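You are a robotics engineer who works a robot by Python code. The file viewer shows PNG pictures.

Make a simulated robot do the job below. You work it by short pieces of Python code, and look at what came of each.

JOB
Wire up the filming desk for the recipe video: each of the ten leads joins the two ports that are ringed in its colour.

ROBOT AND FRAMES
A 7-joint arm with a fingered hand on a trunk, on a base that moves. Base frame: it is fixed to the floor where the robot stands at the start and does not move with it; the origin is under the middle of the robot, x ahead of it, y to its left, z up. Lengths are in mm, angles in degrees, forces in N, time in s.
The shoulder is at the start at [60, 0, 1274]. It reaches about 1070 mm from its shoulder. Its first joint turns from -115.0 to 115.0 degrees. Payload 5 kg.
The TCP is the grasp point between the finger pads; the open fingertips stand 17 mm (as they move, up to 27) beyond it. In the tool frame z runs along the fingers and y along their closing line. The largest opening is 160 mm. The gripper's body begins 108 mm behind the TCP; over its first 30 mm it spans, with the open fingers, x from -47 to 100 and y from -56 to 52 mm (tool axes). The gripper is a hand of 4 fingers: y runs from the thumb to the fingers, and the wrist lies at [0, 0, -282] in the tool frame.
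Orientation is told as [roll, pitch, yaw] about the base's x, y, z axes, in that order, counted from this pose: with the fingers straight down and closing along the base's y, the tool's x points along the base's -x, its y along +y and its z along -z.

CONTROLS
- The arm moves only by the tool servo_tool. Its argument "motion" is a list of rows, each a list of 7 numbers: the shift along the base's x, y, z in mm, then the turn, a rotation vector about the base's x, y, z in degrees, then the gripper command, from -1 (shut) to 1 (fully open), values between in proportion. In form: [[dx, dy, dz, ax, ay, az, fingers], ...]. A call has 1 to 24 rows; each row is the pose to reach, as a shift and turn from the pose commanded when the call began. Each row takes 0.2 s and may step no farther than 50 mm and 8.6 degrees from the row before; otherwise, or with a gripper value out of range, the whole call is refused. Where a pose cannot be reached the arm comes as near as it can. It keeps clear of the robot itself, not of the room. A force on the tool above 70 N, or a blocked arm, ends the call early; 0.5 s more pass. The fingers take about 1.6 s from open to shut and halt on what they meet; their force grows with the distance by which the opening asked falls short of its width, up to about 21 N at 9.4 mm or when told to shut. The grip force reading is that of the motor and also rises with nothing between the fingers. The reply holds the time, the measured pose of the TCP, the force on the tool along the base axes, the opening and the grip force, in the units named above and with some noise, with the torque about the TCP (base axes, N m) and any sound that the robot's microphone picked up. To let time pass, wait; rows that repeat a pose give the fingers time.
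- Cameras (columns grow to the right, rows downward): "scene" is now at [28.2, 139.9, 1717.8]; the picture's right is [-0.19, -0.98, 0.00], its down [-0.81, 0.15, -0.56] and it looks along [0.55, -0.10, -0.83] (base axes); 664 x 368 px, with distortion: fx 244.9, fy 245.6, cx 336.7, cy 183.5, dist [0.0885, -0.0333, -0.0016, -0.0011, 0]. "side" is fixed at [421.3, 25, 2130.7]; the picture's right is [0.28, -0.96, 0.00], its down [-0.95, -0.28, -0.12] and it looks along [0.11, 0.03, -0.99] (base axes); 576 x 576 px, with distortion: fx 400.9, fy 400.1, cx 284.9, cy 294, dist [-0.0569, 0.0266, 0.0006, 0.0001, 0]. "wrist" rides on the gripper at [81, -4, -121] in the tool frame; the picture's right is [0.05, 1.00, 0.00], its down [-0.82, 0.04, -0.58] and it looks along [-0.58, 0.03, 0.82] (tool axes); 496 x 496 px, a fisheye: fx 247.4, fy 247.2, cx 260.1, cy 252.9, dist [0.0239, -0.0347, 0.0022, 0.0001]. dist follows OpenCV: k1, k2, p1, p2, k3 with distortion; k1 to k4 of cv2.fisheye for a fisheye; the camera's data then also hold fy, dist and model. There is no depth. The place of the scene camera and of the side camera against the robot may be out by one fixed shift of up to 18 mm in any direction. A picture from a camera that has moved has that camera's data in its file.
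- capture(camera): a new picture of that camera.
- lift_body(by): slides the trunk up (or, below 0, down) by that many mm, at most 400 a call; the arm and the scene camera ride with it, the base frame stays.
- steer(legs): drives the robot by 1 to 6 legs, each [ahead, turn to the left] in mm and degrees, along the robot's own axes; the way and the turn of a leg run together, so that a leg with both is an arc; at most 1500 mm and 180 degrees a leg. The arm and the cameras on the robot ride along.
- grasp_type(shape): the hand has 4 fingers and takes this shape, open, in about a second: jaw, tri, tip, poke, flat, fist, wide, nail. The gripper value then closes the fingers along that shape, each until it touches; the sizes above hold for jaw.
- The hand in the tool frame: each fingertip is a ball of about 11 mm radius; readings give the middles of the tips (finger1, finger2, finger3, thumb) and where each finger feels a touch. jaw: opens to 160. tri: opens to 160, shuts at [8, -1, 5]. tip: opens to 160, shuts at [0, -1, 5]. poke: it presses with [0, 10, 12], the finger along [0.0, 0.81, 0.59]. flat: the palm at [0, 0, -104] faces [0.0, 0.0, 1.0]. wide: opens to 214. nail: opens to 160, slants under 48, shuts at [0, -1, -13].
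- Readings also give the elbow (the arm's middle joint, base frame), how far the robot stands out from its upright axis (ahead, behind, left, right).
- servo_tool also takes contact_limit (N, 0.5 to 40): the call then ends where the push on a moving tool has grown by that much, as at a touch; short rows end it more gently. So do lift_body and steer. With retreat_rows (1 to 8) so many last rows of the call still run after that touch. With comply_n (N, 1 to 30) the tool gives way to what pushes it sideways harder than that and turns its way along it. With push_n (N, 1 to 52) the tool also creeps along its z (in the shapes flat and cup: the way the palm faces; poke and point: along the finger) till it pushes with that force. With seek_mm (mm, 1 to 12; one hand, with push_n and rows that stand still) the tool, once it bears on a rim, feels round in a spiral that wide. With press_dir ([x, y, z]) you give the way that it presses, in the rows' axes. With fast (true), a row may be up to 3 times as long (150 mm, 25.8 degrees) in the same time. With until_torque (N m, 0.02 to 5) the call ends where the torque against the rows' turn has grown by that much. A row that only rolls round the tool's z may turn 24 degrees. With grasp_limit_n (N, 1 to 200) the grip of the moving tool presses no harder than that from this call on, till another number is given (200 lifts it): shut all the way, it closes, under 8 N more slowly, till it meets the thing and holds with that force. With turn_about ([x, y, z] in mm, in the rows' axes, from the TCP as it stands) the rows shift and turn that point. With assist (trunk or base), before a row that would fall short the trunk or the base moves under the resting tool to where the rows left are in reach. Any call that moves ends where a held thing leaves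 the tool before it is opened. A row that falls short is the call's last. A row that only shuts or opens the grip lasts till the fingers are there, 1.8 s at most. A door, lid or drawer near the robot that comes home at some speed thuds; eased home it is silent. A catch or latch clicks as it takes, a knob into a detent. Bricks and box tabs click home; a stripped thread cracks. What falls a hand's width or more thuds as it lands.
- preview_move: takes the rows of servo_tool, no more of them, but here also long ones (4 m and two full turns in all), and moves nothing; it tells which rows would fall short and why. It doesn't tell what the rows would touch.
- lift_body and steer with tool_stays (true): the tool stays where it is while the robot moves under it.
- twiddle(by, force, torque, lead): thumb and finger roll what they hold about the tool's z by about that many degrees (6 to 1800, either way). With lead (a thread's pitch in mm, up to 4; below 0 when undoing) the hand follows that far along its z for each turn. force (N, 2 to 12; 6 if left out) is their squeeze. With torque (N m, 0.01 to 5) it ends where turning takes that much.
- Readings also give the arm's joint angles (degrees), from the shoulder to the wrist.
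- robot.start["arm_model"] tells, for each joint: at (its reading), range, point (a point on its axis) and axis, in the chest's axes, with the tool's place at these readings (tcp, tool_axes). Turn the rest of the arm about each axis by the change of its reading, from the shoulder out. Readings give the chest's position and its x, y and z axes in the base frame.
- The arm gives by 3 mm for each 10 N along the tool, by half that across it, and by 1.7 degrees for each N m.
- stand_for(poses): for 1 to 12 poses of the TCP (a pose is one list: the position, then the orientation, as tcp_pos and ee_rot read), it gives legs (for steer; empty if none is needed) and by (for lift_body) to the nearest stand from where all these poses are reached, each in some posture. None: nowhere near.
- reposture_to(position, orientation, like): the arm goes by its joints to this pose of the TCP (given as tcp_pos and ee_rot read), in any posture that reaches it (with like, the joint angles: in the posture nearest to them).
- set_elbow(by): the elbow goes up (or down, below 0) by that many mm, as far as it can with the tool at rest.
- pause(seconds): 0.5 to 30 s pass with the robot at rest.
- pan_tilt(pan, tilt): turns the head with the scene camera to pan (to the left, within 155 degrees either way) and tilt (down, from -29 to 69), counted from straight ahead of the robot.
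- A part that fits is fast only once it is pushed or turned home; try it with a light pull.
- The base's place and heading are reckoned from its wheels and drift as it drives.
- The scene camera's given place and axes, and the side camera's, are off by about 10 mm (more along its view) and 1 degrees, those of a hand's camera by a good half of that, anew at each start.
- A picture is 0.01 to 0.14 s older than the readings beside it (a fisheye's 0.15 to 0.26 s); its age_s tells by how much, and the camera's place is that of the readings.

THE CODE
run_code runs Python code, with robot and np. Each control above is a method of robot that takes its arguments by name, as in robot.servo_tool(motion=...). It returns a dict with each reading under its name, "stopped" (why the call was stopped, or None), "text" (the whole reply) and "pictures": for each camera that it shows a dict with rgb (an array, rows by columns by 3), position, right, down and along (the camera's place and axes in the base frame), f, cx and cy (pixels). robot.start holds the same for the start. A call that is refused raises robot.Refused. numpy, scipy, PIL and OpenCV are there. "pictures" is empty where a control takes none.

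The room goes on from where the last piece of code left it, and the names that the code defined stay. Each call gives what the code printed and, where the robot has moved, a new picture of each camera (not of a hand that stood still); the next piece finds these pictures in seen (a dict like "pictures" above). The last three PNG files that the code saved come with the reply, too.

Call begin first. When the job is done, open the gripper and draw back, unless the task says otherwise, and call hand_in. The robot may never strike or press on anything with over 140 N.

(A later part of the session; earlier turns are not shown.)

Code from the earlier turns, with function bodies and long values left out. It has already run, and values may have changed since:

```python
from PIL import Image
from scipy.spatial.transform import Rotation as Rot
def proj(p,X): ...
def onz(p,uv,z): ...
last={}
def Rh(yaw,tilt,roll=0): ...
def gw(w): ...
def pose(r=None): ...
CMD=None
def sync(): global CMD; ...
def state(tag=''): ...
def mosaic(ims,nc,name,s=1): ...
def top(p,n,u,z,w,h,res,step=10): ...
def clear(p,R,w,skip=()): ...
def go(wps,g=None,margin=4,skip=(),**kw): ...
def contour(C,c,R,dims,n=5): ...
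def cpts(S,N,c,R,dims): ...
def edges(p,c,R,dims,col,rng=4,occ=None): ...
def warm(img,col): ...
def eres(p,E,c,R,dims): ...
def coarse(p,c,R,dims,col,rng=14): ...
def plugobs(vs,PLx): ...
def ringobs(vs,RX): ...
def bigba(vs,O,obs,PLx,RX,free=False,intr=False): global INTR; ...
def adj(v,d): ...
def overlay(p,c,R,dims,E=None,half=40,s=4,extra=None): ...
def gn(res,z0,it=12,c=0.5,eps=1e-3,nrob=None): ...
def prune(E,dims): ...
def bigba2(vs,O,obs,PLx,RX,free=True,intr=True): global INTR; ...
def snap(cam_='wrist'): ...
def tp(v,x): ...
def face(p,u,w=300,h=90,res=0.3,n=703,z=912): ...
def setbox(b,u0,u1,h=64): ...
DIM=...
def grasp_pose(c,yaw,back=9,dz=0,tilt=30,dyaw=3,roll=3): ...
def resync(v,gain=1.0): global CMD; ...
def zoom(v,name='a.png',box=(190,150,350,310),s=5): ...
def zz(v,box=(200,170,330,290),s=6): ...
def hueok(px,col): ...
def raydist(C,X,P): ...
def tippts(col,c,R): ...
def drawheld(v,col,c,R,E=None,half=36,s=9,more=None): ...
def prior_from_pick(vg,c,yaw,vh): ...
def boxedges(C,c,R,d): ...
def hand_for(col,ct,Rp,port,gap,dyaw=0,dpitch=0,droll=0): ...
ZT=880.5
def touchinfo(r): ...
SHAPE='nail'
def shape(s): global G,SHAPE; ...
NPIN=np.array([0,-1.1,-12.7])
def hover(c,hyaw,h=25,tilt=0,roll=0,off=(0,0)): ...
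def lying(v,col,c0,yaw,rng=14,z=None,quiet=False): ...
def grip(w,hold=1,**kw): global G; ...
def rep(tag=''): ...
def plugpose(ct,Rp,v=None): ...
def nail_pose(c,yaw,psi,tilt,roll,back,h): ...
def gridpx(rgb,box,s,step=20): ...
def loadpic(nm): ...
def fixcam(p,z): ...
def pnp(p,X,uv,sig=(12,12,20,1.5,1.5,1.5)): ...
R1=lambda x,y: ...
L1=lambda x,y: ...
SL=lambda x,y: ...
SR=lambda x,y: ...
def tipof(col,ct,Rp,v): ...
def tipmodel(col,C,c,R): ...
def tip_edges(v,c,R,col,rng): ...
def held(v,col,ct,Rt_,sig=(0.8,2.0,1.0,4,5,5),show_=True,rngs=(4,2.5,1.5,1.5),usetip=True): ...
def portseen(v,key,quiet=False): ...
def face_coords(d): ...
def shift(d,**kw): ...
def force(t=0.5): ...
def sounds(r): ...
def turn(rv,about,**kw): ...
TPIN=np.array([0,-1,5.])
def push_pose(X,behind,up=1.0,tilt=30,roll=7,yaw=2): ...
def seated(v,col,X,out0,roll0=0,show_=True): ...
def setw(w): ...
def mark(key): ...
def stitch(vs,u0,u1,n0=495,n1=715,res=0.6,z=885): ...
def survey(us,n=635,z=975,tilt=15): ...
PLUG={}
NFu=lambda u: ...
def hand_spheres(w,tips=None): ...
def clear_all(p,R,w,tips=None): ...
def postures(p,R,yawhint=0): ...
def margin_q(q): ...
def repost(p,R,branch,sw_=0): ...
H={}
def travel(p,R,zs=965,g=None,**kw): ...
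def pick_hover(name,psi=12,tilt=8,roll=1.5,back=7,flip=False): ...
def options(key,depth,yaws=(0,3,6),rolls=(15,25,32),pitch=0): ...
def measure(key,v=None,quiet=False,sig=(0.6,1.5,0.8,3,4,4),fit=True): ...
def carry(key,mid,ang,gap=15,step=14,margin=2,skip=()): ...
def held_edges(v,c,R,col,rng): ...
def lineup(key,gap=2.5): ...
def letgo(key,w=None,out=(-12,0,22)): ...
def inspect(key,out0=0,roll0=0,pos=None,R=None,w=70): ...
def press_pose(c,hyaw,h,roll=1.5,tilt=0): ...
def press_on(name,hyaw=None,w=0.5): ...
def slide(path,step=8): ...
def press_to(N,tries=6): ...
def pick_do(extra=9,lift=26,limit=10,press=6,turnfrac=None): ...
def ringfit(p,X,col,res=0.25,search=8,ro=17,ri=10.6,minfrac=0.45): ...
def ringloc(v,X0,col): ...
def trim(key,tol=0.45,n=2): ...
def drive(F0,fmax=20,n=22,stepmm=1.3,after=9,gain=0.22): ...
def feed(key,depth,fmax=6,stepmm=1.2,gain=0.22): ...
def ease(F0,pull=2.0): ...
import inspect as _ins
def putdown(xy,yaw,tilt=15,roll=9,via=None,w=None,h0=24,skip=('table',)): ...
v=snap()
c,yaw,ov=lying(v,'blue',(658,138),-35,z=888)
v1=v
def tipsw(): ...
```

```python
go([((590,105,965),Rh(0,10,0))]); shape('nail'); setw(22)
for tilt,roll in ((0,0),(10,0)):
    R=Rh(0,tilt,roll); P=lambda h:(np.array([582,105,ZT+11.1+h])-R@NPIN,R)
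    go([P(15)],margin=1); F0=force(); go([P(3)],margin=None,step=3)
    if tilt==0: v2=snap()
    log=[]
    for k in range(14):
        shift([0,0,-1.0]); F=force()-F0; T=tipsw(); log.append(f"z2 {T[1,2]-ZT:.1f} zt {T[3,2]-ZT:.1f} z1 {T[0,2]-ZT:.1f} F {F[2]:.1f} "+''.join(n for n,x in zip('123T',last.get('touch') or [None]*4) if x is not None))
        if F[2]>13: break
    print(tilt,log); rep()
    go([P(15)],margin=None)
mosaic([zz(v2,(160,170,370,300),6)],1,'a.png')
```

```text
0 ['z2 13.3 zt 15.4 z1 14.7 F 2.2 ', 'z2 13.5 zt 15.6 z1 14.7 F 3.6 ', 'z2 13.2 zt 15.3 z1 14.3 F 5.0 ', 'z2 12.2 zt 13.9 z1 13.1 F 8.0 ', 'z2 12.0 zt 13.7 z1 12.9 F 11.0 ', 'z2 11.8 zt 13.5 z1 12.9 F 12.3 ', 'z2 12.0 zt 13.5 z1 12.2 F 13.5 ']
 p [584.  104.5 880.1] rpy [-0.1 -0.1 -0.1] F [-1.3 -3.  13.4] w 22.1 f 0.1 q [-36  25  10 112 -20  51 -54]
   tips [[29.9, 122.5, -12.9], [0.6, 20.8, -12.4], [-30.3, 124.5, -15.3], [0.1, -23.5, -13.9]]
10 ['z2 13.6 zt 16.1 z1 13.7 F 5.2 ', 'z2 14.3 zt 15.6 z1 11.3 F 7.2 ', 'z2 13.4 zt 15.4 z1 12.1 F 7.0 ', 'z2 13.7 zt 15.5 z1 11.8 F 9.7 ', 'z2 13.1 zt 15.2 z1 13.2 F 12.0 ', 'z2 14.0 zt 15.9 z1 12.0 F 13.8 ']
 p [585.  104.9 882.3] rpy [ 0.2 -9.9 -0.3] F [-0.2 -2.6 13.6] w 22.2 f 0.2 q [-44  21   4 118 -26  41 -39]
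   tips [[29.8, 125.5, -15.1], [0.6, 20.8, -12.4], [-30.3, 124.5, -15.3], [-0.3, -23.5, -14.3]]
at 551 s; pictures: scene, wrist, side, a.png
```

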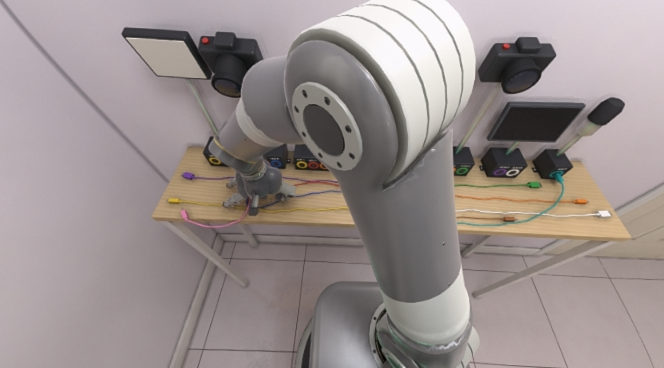

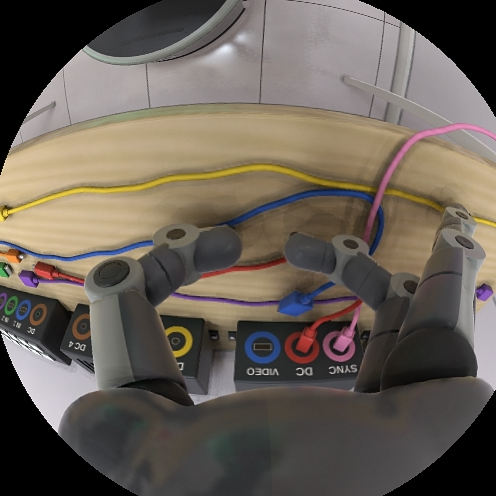

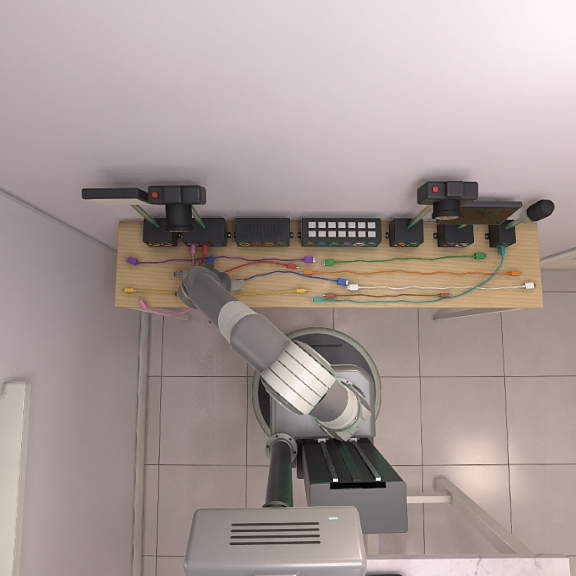

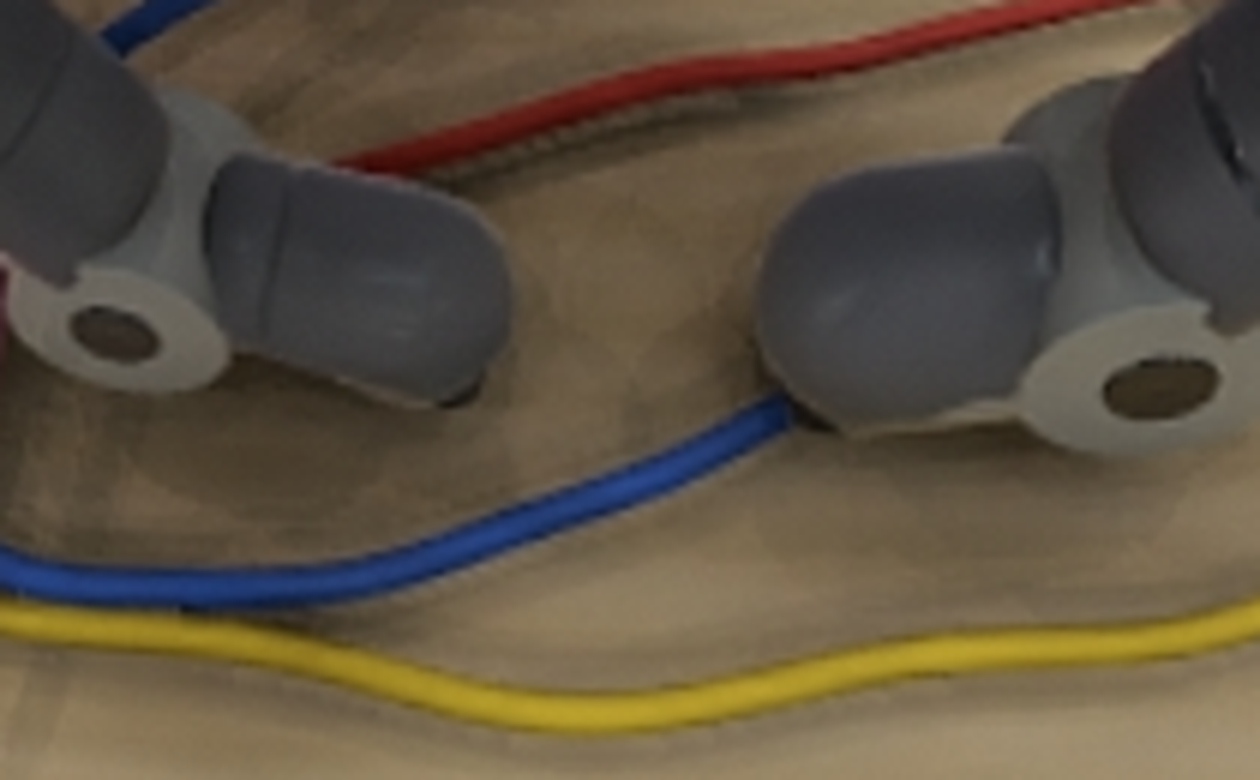

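```python
def presstest(PIN,tilt,roll,xy=(613,240),fmax=11):
    R=Rh(0,tilt,roll); P=lambda h:(np.array([*xy,ZT+11.1+h])-R@PIN,R)
    go([P(40),P(15)],margin=1); F0=force(); go([P(4)],margin=None,step=3); v=snap()
    log=[]
    for k in range(14):
        shift([0,0,-1.0]); F=force()-F0; T=tipsw(); log.append(f"z2 {T[1,2]-ZT:.1f} zt {T[3,2]-ZT:.1f} z1 {T[0,2]-ZT:.1f} F {F[2]:.1f} "+''.join(n for n,x in zip('123T',last.get('touch') or [None]*4) if x is not None))
        if F[2]>fmax: break
    print(SHAPE,tilt,log); go([P(15)],margin=None); return v
go([((590,110,945),Rh(0,10,0))])
va=presstest(NPIN,0,2)
go([((613,240,960),Rh(0,10,0))]); shape('tip'); setw(22)
vb=presstest(TPIN,0,0); vc=presstest(TPIN,25,0)
mosaic([zz(va,(160,170,370,300),4),zz(vb,(160,170,370,300),4)],1,'a.png')
```

```text
nail 0 ['z2 13.3 zt 13.8 z1 18.4 F 0.4 ', 'z2 12.7 zt 13.2 z1 17.8 F 0.4 ', 'z2 12.0 zt 12.5 z1 17.1 F 1.6 T', 'z2 10.8 zt 10.7 z1 15.9 F 0.8 T', 'z2 10.4 zt 10.3 z1 15.3 F 4.3 T', 'z2 10.6 zt 10.5 z1 15.5 F 5.2 T', 'z2 10.4 zt 10.8 z1 15.3 F 6.1 T', 'z2 10.2 zt 10.6 z1 14.9 F 9.4 T', 'z2 11.6 zt 12.5 z1 16.3 F 10.8 T', 'z2 11.4 zt 12.4 z1 15.9 F 13.0 T']
tip 0 ['z2 13.7 zt 15.7 z1 34.7 F -0.2 ', 'z2 13.3 zt 15.5 z1 34.2 F 2.2 T', 'z2 11.2 zt 13.9 z1 29.2 F 1.6 2T', 'z2 11.1 zt 13.0 z1 31.7 F 4.7 2T', 'z2 11.5 zt 13.8 z1 31.9 F 7.5 T', 'z2 11.3 zt 13.7 z1 31.4 F 10.5 T', 'z2 11.2 zt 13.1 z1 31.4 F 10.7 2T', 'z2 11.6 zt 13.4 z1 31.8 F 13.6 2T']
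tip 25 ['z2 13.0 zt 16.2 z1 20.8 F 4.4 T', 'z2 12.9 zt 16.1 z1 20.5 F 6.9 T', 'z2 12.7 zt 16.0 z1 20.1 F 8.8 T', 'z2 12.8 zt 16.0 z1 20.4 F 9.2 T', 'z2 12.8 zt 16.0 z1 20.3 F 11.2 T']
at 591 s; pictures: scene, wrist, side, a.png
```

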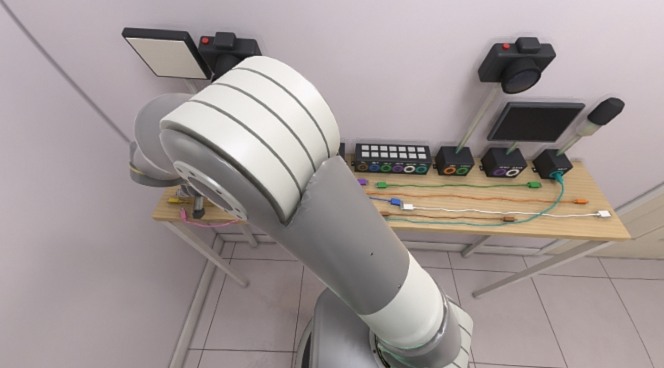

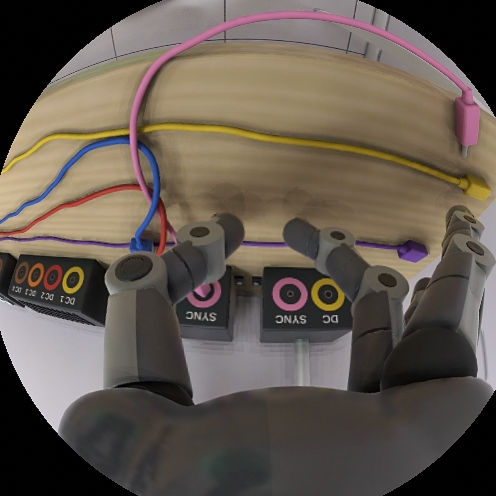

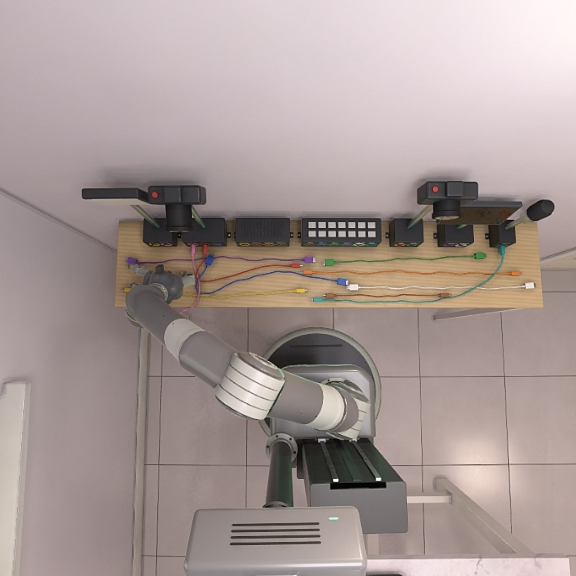

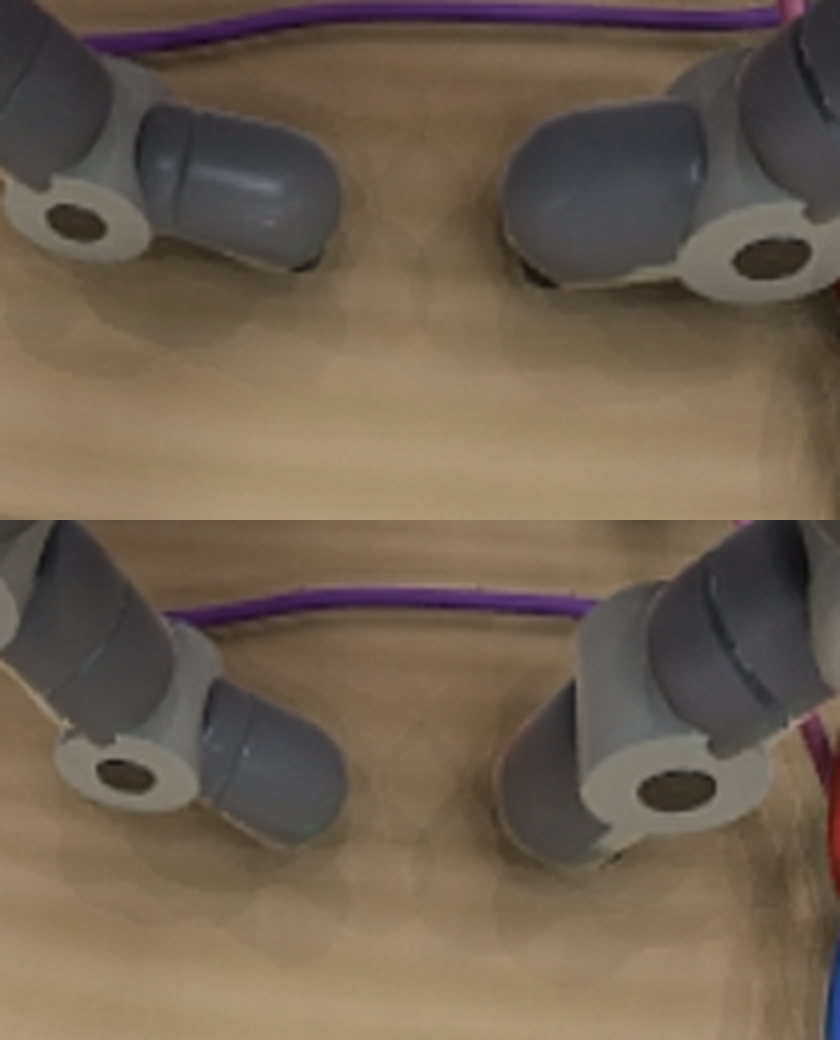

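```python
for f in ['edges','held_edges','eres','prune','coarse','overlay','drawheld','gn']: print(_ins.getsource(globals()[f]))
go([((615,200,950),Rh(0,15,0))],g=gw(110)); setw(110)
go([((640,175,935),Rh(10,12,8))]); va=snap()
go([((645,105,935),Rh(8,18,6))]); vb=snap(); state()
mosaic([zz(va,(150,150,370,320),4),zz(vb,(150,150,370,320),4)],2,'a.png')
```

```text
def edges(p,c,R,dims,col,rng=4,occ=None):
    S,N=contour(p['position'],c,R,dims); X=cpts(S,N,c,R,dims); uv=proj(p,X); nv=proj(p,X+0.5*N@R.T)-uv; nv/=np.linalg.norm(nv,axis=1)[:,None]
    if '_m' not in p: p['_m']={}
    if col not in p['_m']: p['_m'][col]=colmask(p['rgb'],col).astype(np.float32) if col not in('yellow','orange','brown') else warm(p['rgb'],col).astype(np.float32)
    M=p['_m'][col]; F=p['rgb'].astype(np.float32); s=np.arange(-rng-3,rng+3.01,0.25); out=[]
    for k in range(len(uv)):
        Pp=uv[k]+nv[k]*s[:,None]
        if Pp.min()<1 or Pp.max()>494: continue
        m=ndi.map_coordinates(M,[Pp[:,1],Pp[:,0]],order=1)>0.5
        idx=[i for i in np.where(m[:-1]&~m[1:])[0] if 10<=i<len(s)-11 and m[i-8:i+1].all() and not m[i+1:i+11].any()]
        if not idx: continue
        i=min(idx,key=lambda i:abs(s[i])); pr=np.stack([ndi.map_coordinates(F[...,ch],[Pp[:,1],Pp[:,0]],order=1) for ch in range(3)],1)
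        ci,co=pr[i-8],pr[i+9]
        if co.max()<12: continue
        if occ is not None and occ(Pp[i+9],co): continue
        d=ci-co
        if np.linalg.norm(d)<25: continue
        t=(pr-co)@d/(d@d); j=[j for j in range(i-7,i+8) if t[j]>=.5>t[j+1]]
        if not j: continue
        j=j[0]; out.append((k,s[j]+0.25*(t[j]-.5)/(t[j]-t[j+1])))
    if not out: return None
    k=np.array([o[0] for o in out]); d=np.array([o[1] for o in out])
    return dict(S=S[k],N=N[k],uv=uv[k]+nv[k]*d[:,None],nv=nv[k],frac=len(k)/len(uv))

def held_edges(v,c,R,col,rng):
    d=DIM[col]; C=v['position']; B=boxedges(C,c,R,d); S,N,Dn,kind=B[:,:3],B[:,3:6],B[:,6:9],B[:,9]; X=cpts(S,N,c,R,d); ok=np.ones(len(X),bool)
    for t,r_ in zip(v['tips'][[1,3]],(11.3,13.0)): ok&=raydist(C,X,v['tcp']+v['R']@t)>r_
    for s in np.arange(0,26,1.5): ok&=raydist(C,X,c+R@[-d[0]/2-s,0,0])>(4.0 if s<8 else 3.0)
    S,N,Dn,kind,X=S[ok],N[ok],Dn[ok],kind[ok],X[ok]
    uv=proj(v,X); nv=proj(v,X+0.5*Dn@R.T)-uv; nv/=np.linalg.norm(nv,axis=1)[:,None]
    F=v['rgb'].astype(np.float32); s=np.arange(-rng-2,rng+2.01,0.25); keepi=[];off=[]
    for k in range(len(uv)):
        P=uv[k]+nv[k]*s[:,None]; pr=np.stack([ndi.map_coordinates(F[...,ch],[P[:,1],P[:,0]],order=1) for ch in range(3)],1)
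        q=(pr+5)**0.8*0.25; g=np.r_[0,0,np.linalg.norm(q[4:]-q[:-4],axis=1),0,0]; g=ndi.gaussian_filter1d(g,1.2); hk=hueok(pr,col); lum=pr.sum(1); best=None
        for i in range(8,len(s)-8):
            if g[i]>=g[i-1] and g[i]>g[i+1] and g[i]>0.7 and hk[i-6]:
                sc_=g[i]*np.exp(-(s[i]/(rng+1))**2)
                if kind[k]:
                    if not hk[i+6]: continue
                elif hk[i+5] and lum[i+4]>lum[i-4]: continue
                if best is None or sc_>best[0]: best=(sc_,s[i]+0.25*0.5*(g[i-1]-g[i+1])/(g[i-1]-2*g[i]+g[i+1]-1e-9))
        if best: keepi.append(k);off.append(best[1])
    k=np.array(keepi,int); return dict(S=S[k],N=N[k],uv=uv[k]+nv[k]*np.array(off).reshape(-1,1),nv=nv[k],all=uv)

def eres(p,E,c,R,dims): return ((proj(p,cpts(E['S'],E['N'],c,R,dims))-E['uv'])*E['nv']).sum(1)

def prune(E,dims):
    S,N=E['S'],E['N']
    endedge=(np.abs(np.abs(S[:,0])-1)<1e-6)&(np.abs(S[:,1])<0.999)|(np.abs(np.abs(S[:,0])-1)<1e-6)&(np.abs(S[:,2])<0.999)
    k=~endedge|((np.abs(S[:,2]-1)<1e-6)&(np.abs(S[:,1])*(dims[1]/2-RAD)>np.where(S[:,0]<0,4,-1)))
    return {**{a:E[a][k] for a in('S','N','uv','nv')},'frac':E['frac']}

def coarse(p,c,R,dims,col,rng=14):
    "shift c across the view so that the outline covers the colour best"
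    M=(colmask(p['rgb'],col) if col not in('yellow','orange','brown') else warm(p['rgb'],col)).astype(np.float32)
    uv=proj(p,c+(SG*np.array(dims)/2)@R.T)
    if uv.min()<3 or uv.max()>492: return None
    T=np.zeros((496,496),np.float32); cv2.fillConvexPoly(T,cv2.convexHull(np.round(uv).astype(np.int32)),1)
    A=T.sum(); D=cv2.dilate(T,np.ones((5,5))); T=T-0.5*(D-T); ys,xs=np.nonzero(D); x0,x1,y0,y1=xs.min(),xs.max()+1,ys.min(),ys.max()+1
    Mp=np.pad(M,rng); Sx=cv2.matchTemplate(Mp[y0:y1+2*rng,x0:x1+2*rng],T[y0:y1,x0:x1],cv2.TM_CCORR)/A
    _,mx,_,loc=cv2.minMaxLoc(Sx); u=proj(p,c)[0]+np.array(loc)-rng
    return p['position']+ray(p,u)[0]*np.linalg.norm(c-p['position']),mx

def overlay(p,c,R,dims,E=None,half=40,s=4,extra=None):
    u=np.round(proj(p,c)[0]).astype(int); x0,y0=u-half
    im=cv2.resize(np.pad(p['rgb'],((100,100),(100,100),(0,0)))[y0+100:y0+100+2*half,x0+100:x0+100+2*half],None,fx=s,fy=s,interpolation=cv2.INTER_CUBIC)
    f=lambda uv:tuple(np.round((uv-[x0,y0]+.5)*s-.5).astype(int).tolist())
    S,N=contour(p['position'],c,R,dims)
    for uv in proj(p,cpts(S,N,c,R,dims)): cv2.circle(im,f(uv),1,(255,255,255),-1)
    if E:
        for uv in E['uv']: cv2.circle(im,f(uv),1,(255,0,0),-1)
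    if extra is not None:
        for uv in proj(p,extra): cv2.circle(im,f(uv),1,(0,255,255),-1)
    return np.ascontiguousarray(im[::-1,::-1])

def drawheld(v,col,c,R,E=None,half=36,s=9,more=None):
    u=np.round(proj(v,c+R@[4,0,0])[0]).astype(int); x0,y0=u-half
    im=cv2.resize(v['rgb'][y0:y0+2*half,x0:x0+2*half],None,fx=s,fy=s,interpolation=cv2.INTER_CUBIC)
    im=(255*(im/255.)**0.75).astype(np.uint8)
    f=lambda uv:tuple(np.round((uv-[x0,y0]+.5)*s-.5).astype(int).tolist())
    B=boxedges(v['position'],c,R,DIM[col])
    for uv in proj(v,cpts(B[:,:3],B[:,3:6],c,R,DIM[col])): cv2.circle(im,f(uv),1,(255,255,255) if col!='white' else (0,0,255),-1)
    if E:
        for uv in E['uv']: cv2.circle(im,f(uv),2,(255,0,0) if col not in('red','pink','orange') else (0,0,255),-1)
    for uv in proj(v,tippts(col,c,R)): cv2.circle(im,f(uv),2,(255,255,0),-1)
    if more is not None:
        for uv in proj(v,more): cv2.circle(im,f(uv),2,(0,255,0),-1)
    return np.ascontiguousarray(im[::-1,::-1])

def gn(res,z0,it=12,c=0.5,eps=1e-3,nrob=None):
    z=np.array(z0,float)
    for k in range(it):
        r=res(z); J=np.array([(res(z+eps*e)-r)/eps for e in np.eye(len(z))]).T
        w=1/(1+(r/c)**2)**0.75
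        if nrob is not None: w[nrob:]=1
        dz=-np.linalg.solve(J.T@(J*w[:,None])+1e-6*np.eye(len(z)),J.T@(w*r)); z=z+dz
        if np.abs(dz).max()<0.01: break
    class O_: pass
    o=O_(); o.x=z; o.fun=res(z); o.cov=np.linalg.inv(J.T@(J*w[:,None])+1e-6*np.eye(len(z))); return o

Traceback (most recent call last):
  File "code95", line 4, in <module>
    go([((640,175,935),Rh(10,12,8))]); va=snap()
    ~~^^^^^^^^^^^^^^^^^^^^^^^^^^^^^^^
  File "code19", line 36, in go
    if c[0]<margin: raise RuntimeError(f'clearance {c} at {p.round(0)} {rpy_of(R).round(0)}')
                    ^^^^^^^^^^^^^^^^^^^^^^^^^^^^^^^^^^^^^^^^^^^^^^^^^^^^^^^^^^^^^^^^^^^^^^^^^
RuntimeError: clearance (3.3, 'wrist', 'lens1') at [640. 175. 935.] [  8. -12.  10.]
at 593 s; pictures: scene, wrist, side
```

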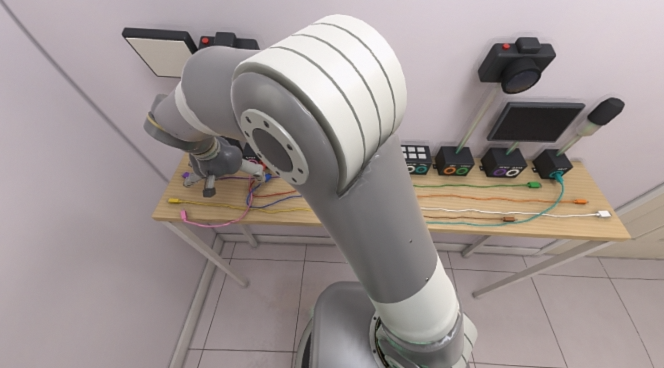

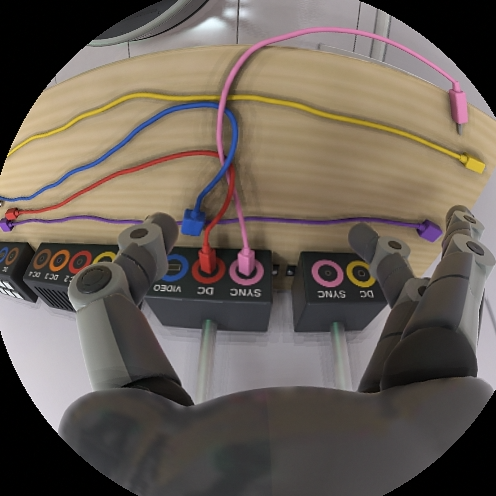

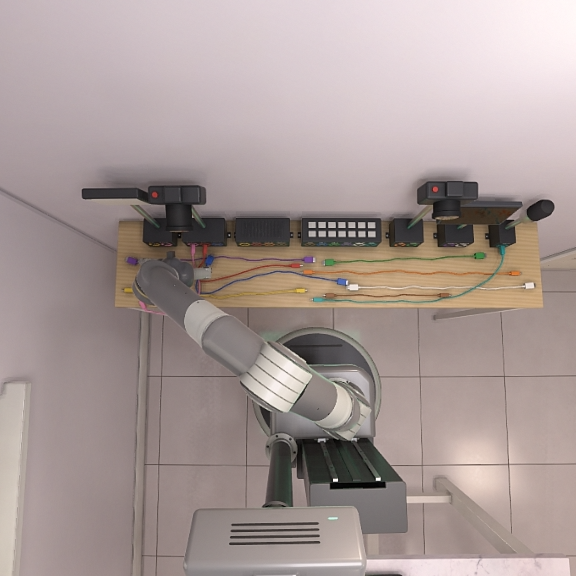

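```python
def fit6(vs,col,c0,R0_,rngs=(5,3,2,1.5),sig=(5,5,4,10,12,12),show_=True):
    d=DIM[col]; c0=np.array(c0,float); z=np.zeros(6)
    W=lambda z:(c0+z[:3],R0_@Rot.from_rotvec(np.radians(z[3:])).as_matrix())
    for rng in rngs:
        Es=[held_edges(v,*W(z),col,rng) for v in vs]; n=sum(len(E['S']) for E in Es)
        o=gn(lambda z_:np.r_[np.concatenate([eres(v,E,*W(z_),d) for v,E in zip(vs,Es) if len(E['S'])]),z_/np.array(sig)],z,nrob=n,it=6); z=o.x
    c,R=W(z)
    if show_: print(col,'at',c.round(1),'h',round(c[2]-ZT,1),'rpy',Rot.from_matrix(R).as_euler('xyz',degrees=True).round(1),'n',n,'med',round(np.median(np.abs(o.fun[:n])),2))
    return c,R,[drawheld(v,col,c,R,E,half=30,s=8) for v,E in zip(vs,Es)]
go([((645,170,930),Rh(8,20,8))]); va=snap()
go([((650,110,930),Rh(8,20,6))]); vb=snap(); state()
E3=lambda r,p,y:Rot.from_euler('xyz',[r,p,y],degrees=True).as_matrix()
c,Rw,ims=fit6([va,vb,v1],'blue',(657,136,890),E3(0,10,-29))
mosaic(ims,3,'a.png')
```

```text
p [652.4 110.3 929.9] rpy [  6.1 -20.2   8. ] F [-0.1  0.4  0.1] w 108.5 f 0.0 q [-38  16   4 119 -25  30 -49]
blue at [658.3 136.2 893.7] h 13.2 rpy [ -8.1  11.  -23. ] n 257 med 0.36
at 596 s; pictures: scene, wrist, side, a.png
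```

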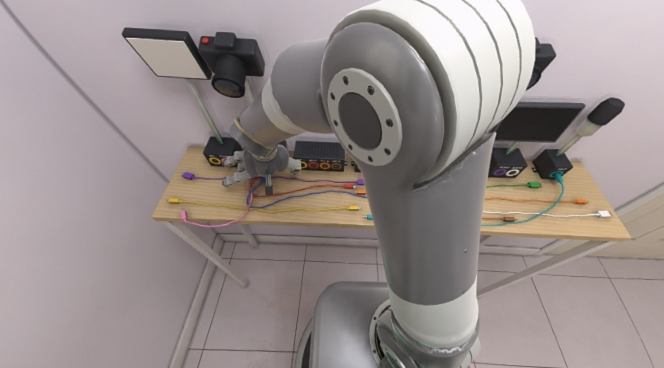

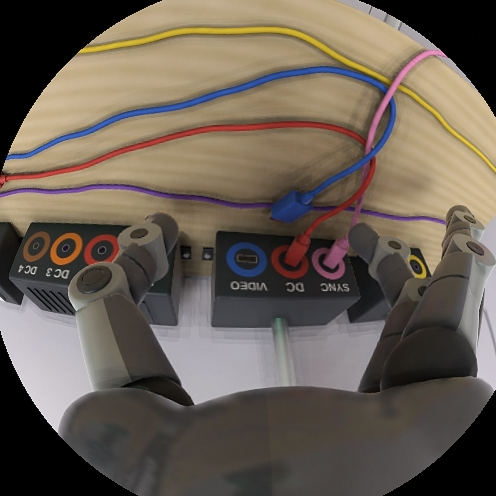

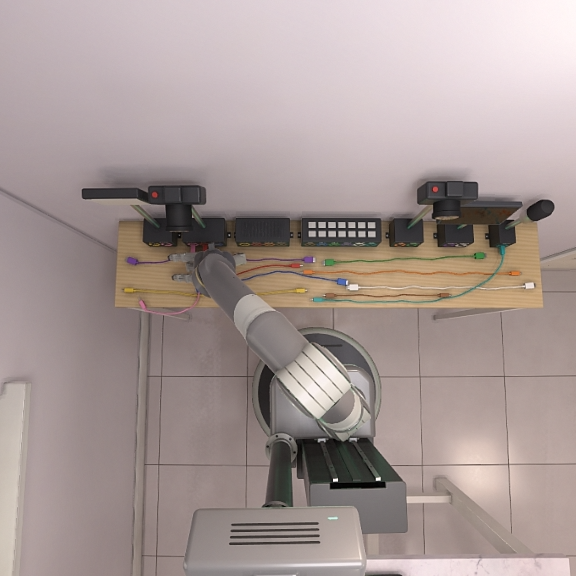

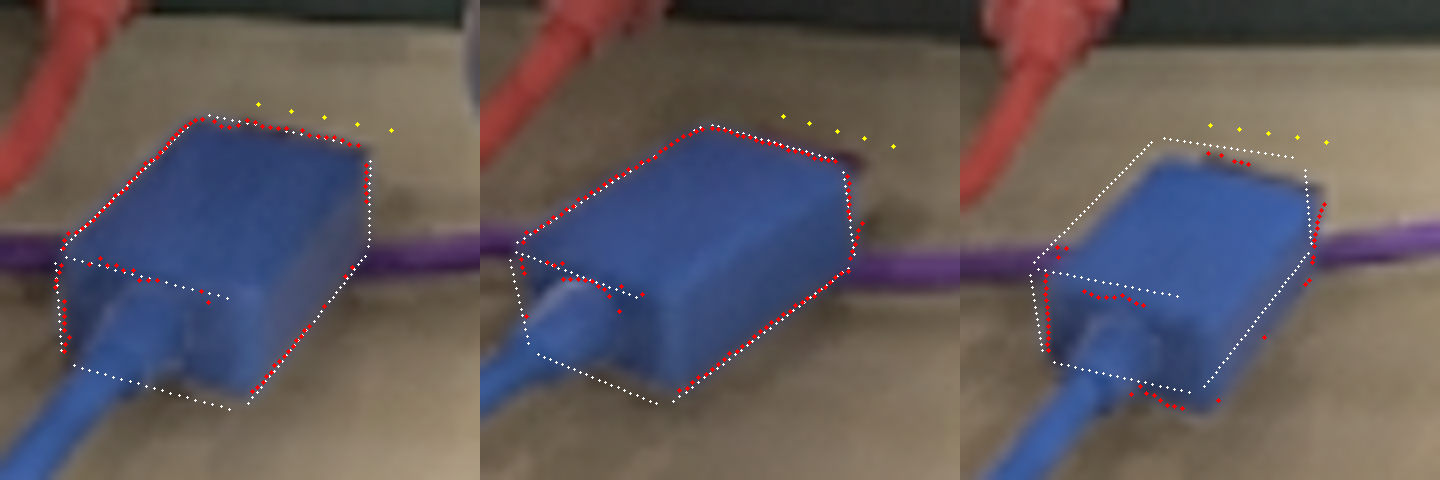

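```python
best=[]
for z0 in (889,891.5):
  for pit in (5,16):
    c0=onz(v1,proj(v1,np.array([660,136.6,888.])),z0)[0]
    c,Rw,ims=fit6([va,vb,v1],'blue',c0,E3(0,pit,-27),rngs=(4,3,2,1.5,1.5),sig=(3,3,2,8,8,8)); best.append((c,Rw,ims))
mosaic(best[1][2]+best[3][2],3,'a.png')
```

```text
blue at [659.  136.4 893.1] h 12.6 rpy [ -7.8  10.9 -22.8] n 251 med 0.35
blue at [659.3 136.3 893.1] h 12.6 rpy [ -8.5  12.8 -21.6] n 253 med 0.28
blue at [658.7 136.3 893.3] h 12.8 rpy [ -8.   11.2 -22.5] n 257 med 0.33
blue at [659.1 136.2 893.3] h 12.8 rpy [ -8.5  13.  -21.6] n 256 med 0.25
at 596 s; pictures: a.png
```

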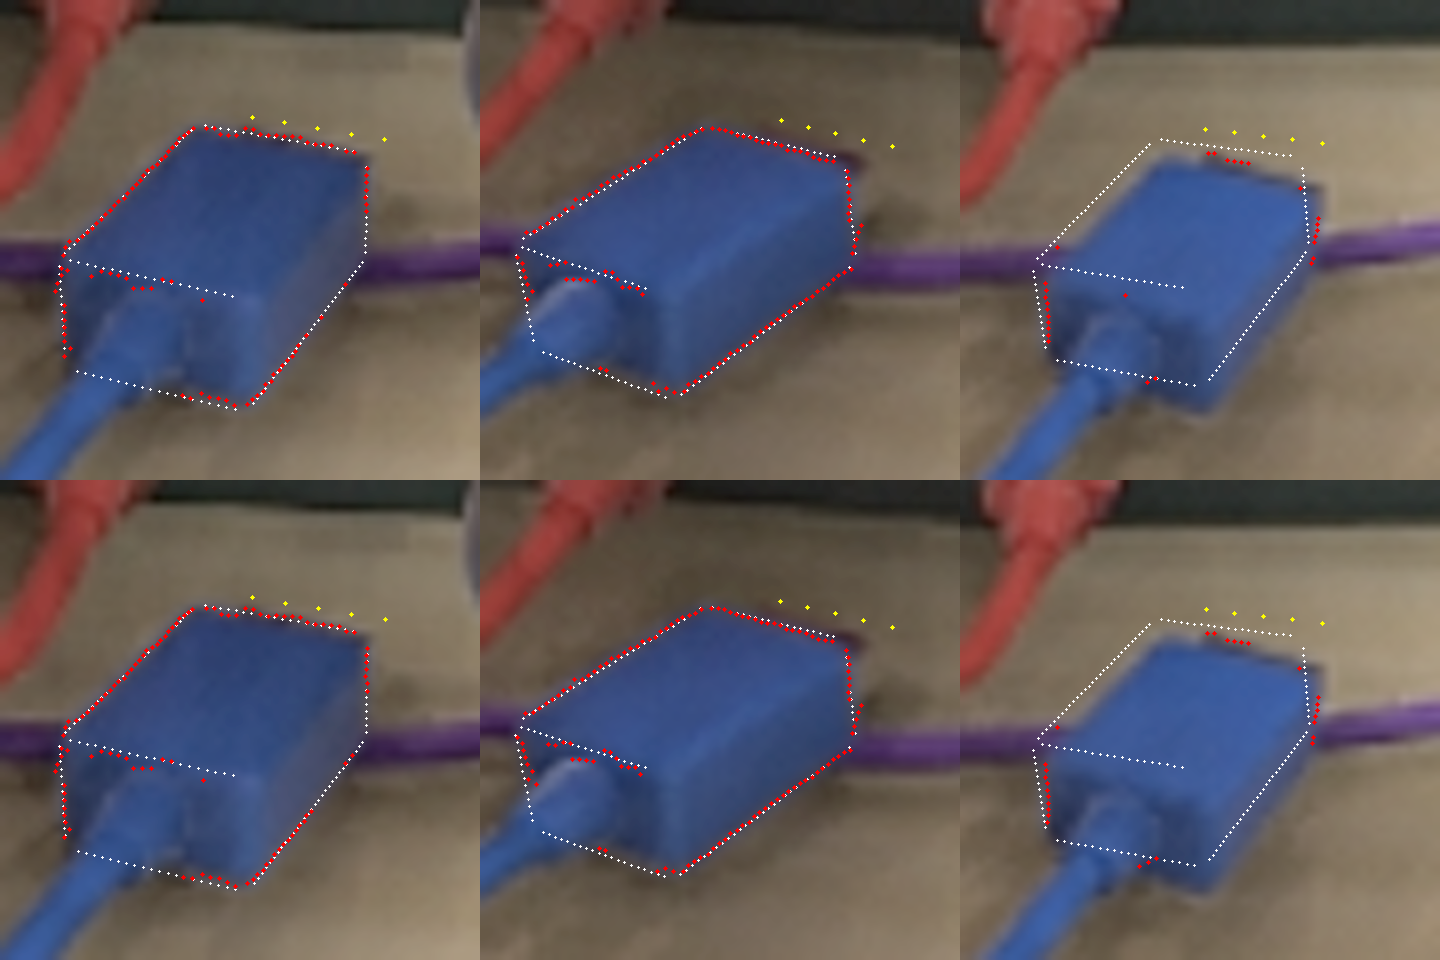

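```python
c,Rw=best[3][:2]
R=Rh(-10,17,0); m=c-Rw[:,0]*6.5; P=lambda h:(m+[0,0,h]-R@TPIN,R)
go([((640,130,945),Rh(0,18,3))],g=gw(34)); setw(34)
print(clear_all(*P(0),34))
go([P(30),P(20)],margin=0,step=15); v=snap(); resync(v,0.7)
c,Rw,ims=fit6([v,va,vb],'blue',c,Rw,rngs=(3,2,1.5),sig=(2,2,1,4,4,4)); m=c-Rw[:,0]*6.5
r=go([P(10),P(-1)],margin=None,step=1.5,contact_limit=2.5,quiet=True); touchinfo(r); v=snap(); rep()
print('pinch in plug frame',(Rw.T@(v['tcp']+v['R']@TPIN-c)).round(1), tipsw().round(1))
mosaic([zz(v,(190,180,340,300),7)],1,'a.png')
```

```text
{('f3', 'A'): 0.2, ('th', 'table'): 3.0, ('f2', 'table'): 3.3, ('f2', 'rBpink'): 4.3, ('f2', 'pBpink'): 11.4}
blue at [660.1 136.5 892.5] h 12.0 rpy [ -8.8  12.6 -21.4] n 326 med 0.38
   f3 at [-39.2, 126.1, -12.0] rel [-8.7  1.1  2.6] world [708.  258.8 937.4]
 p [653.2 139.7 910.8] rpy [  0.3 -17.2  -9.6] F [-2.3  0.3  0.2] w 34.5 f 0.1 q [-50  26  -1 107 -34  47 -28]
   tips [[30.4, 124.8, -15.2], [-0.8, 26.7, 5.6], [-30.1, 124.2, -13.5], [-0.3, -29.6, 3.6]]
   f3 at [-39.3, 124.8, -11.2] rel [-9.2  0.6  2.3] world [707.5 257.1 933.7]
pinch in plug frame [-9.1 -2.5 12.3] [[640.6 268.3 917. ]
 [660.  165.7 905.8]
 [698.  258.1 933.2]
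 [649.7 110.3 907.3]]
at 602 s; pictures: scene, wrist, side, a.png
```

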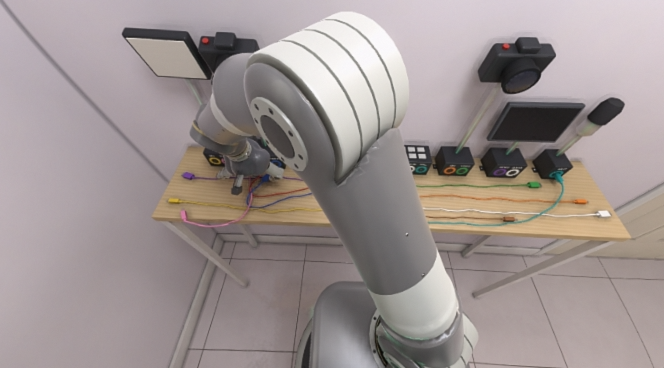

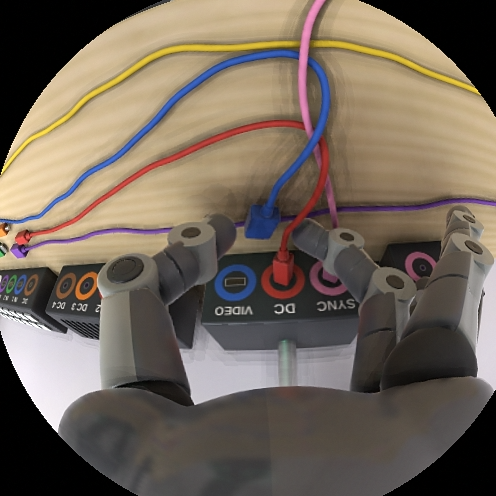

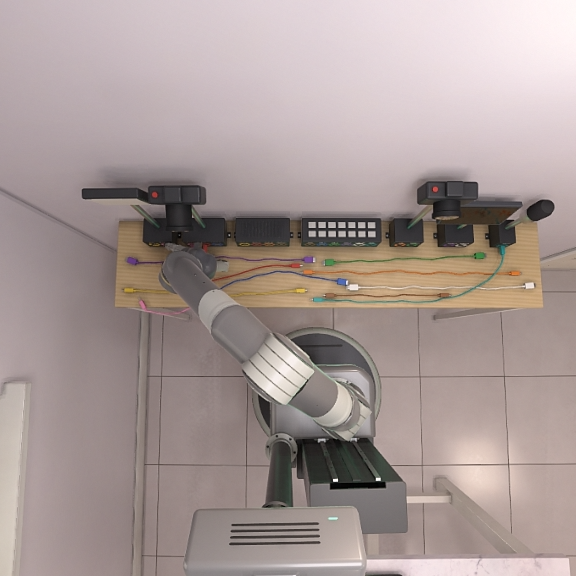

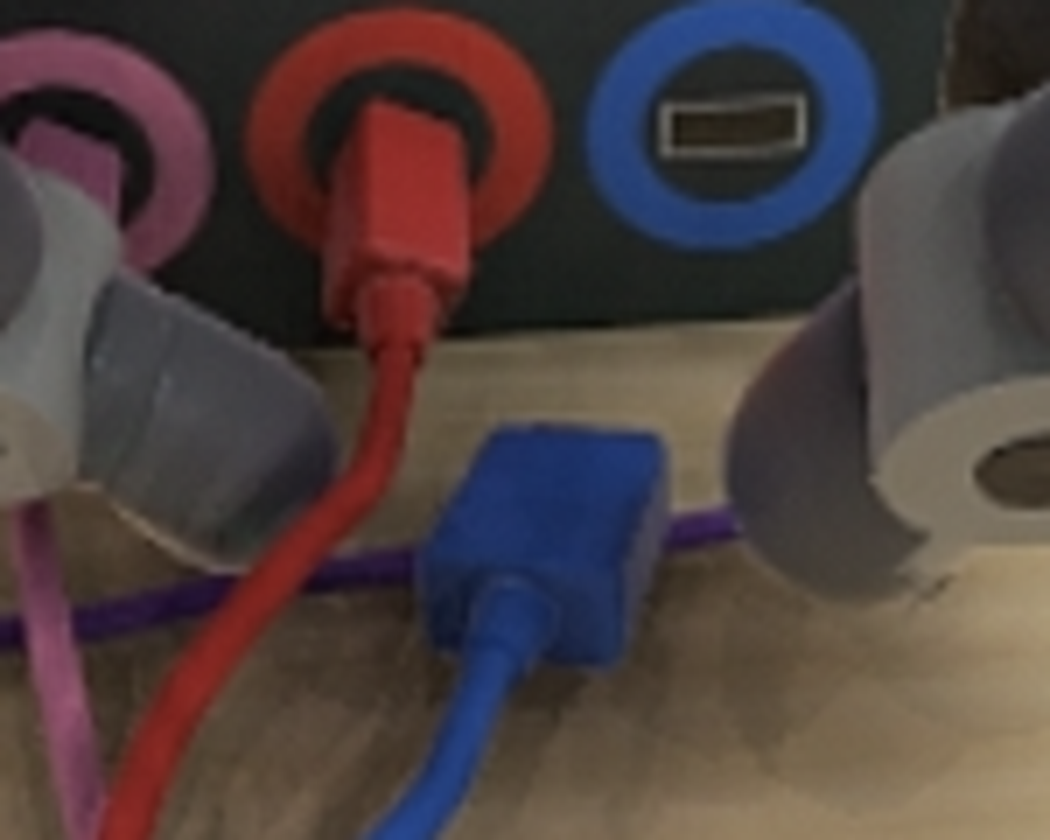

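```python
shift([-3,0,16],step=5)
R=Rh(-6,17,0); P=lambda h,du=0:(m+[0,du,h]-R@TPIN,R)
setw(25); go([P(26,-10)],margin=None,step=8); go([P(19,-7),P(14,-1.5)],margin=None,step=3); v=snap(); resync(v,0.7)
print('pinch in plug frame',(Rw.T@(v['tcp']+v['R']@TPIN-c)).round(1)); rep()
mosaic([zz(v,(190,180,340,300),7)],1,'a.png')
```

```text
pinch in plug frame [-9.3 -4.3 13.5]
 p [653.2 137.7 913.2] rpy [ -0.5 -17.2  -6.6] F [-0.1 -0.5  1.2] w 26.8 f 0.1 q [-49  25  -1 107 -34  47 -30]
   tips [[30.4, 124.8, -15.2], [-0.8, 25.2, 5.8], [-30.0, 124.5, -14.0], [0.3, -24.0, 3.8]]
at 608 s; pictures: scene, wrist, side, a.png
```

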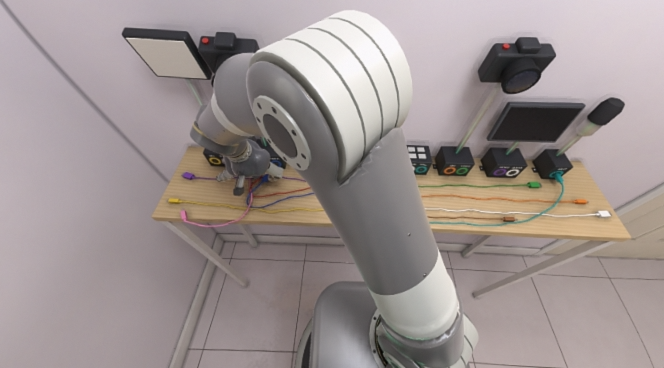

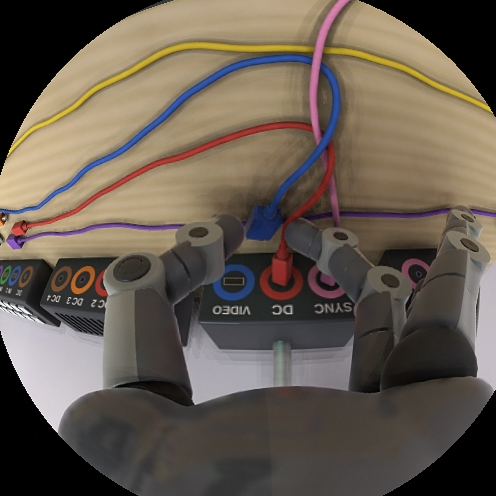

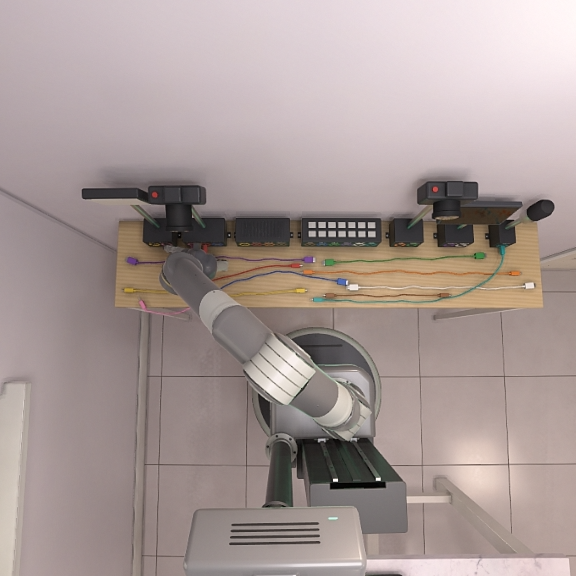

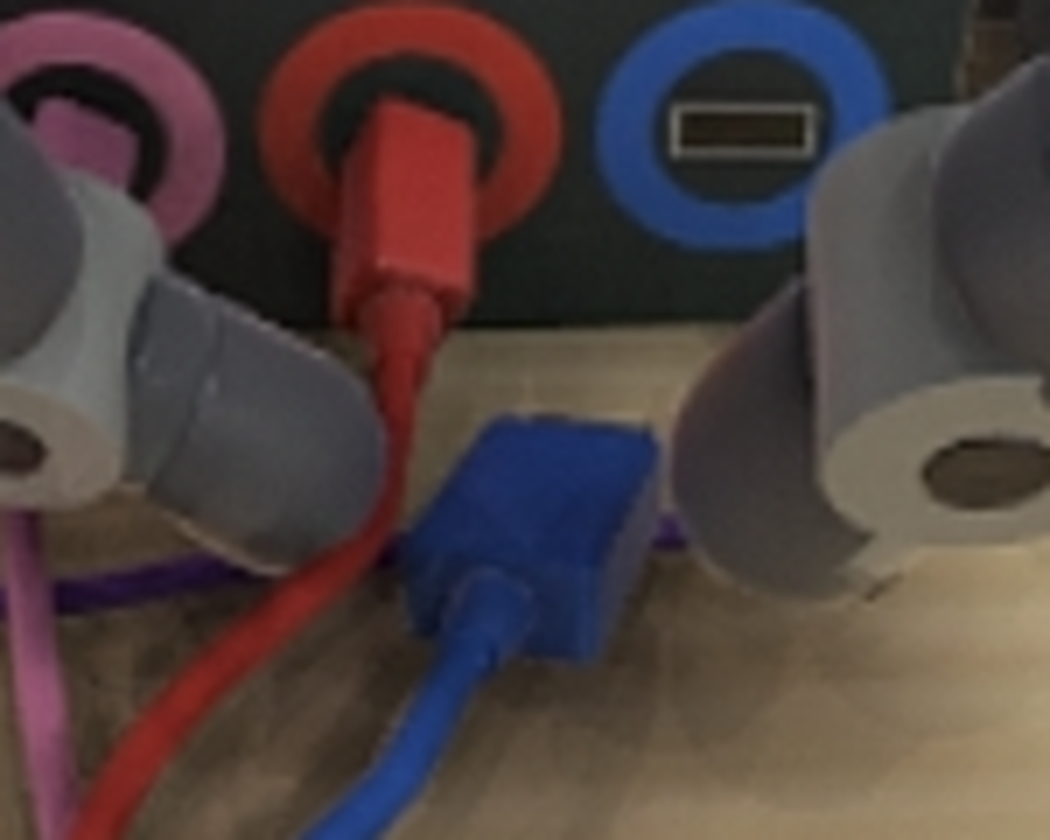

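```python
shift([0,6,6],step=4); shift([0,4,14],step=5); v0=snap()
go([P(32,-28)],margin=None,step=10); go([P(19.5,-28)],margin=None,step=4); v1=snap()
go([P(19,-10),P(15,-3),P(12,0.5)],margin=None,step=3); v=snap(); resync(v,0.7)
print('pinch in plug frame',(Rw.T@(v['tcp']+v['R']@TPIN-c)).round(1)); rep()
mosaic([zz(x,(190,180,340,300),4) for x in (v0,v1,v)],2,'a.png')
```

```text
pinch in plug frame [-7.9 -6.  12.5]
 p [653.4 136.4 912.5] rpy [ -0.2 -17.   -6.7] F [ 0.8 -7.   4.1] w 24.0 f 0.2 q [-48  25   0 107 -34  46 -31]
   tips [[30.4, 124.8, -15.2], [0.1, 22.0, 6.6], [-30.0, 124.5, -14.0], [0.3, -24.0, 3.8]]
at 617 s; pictures: scene, wrist, side, a.png
```

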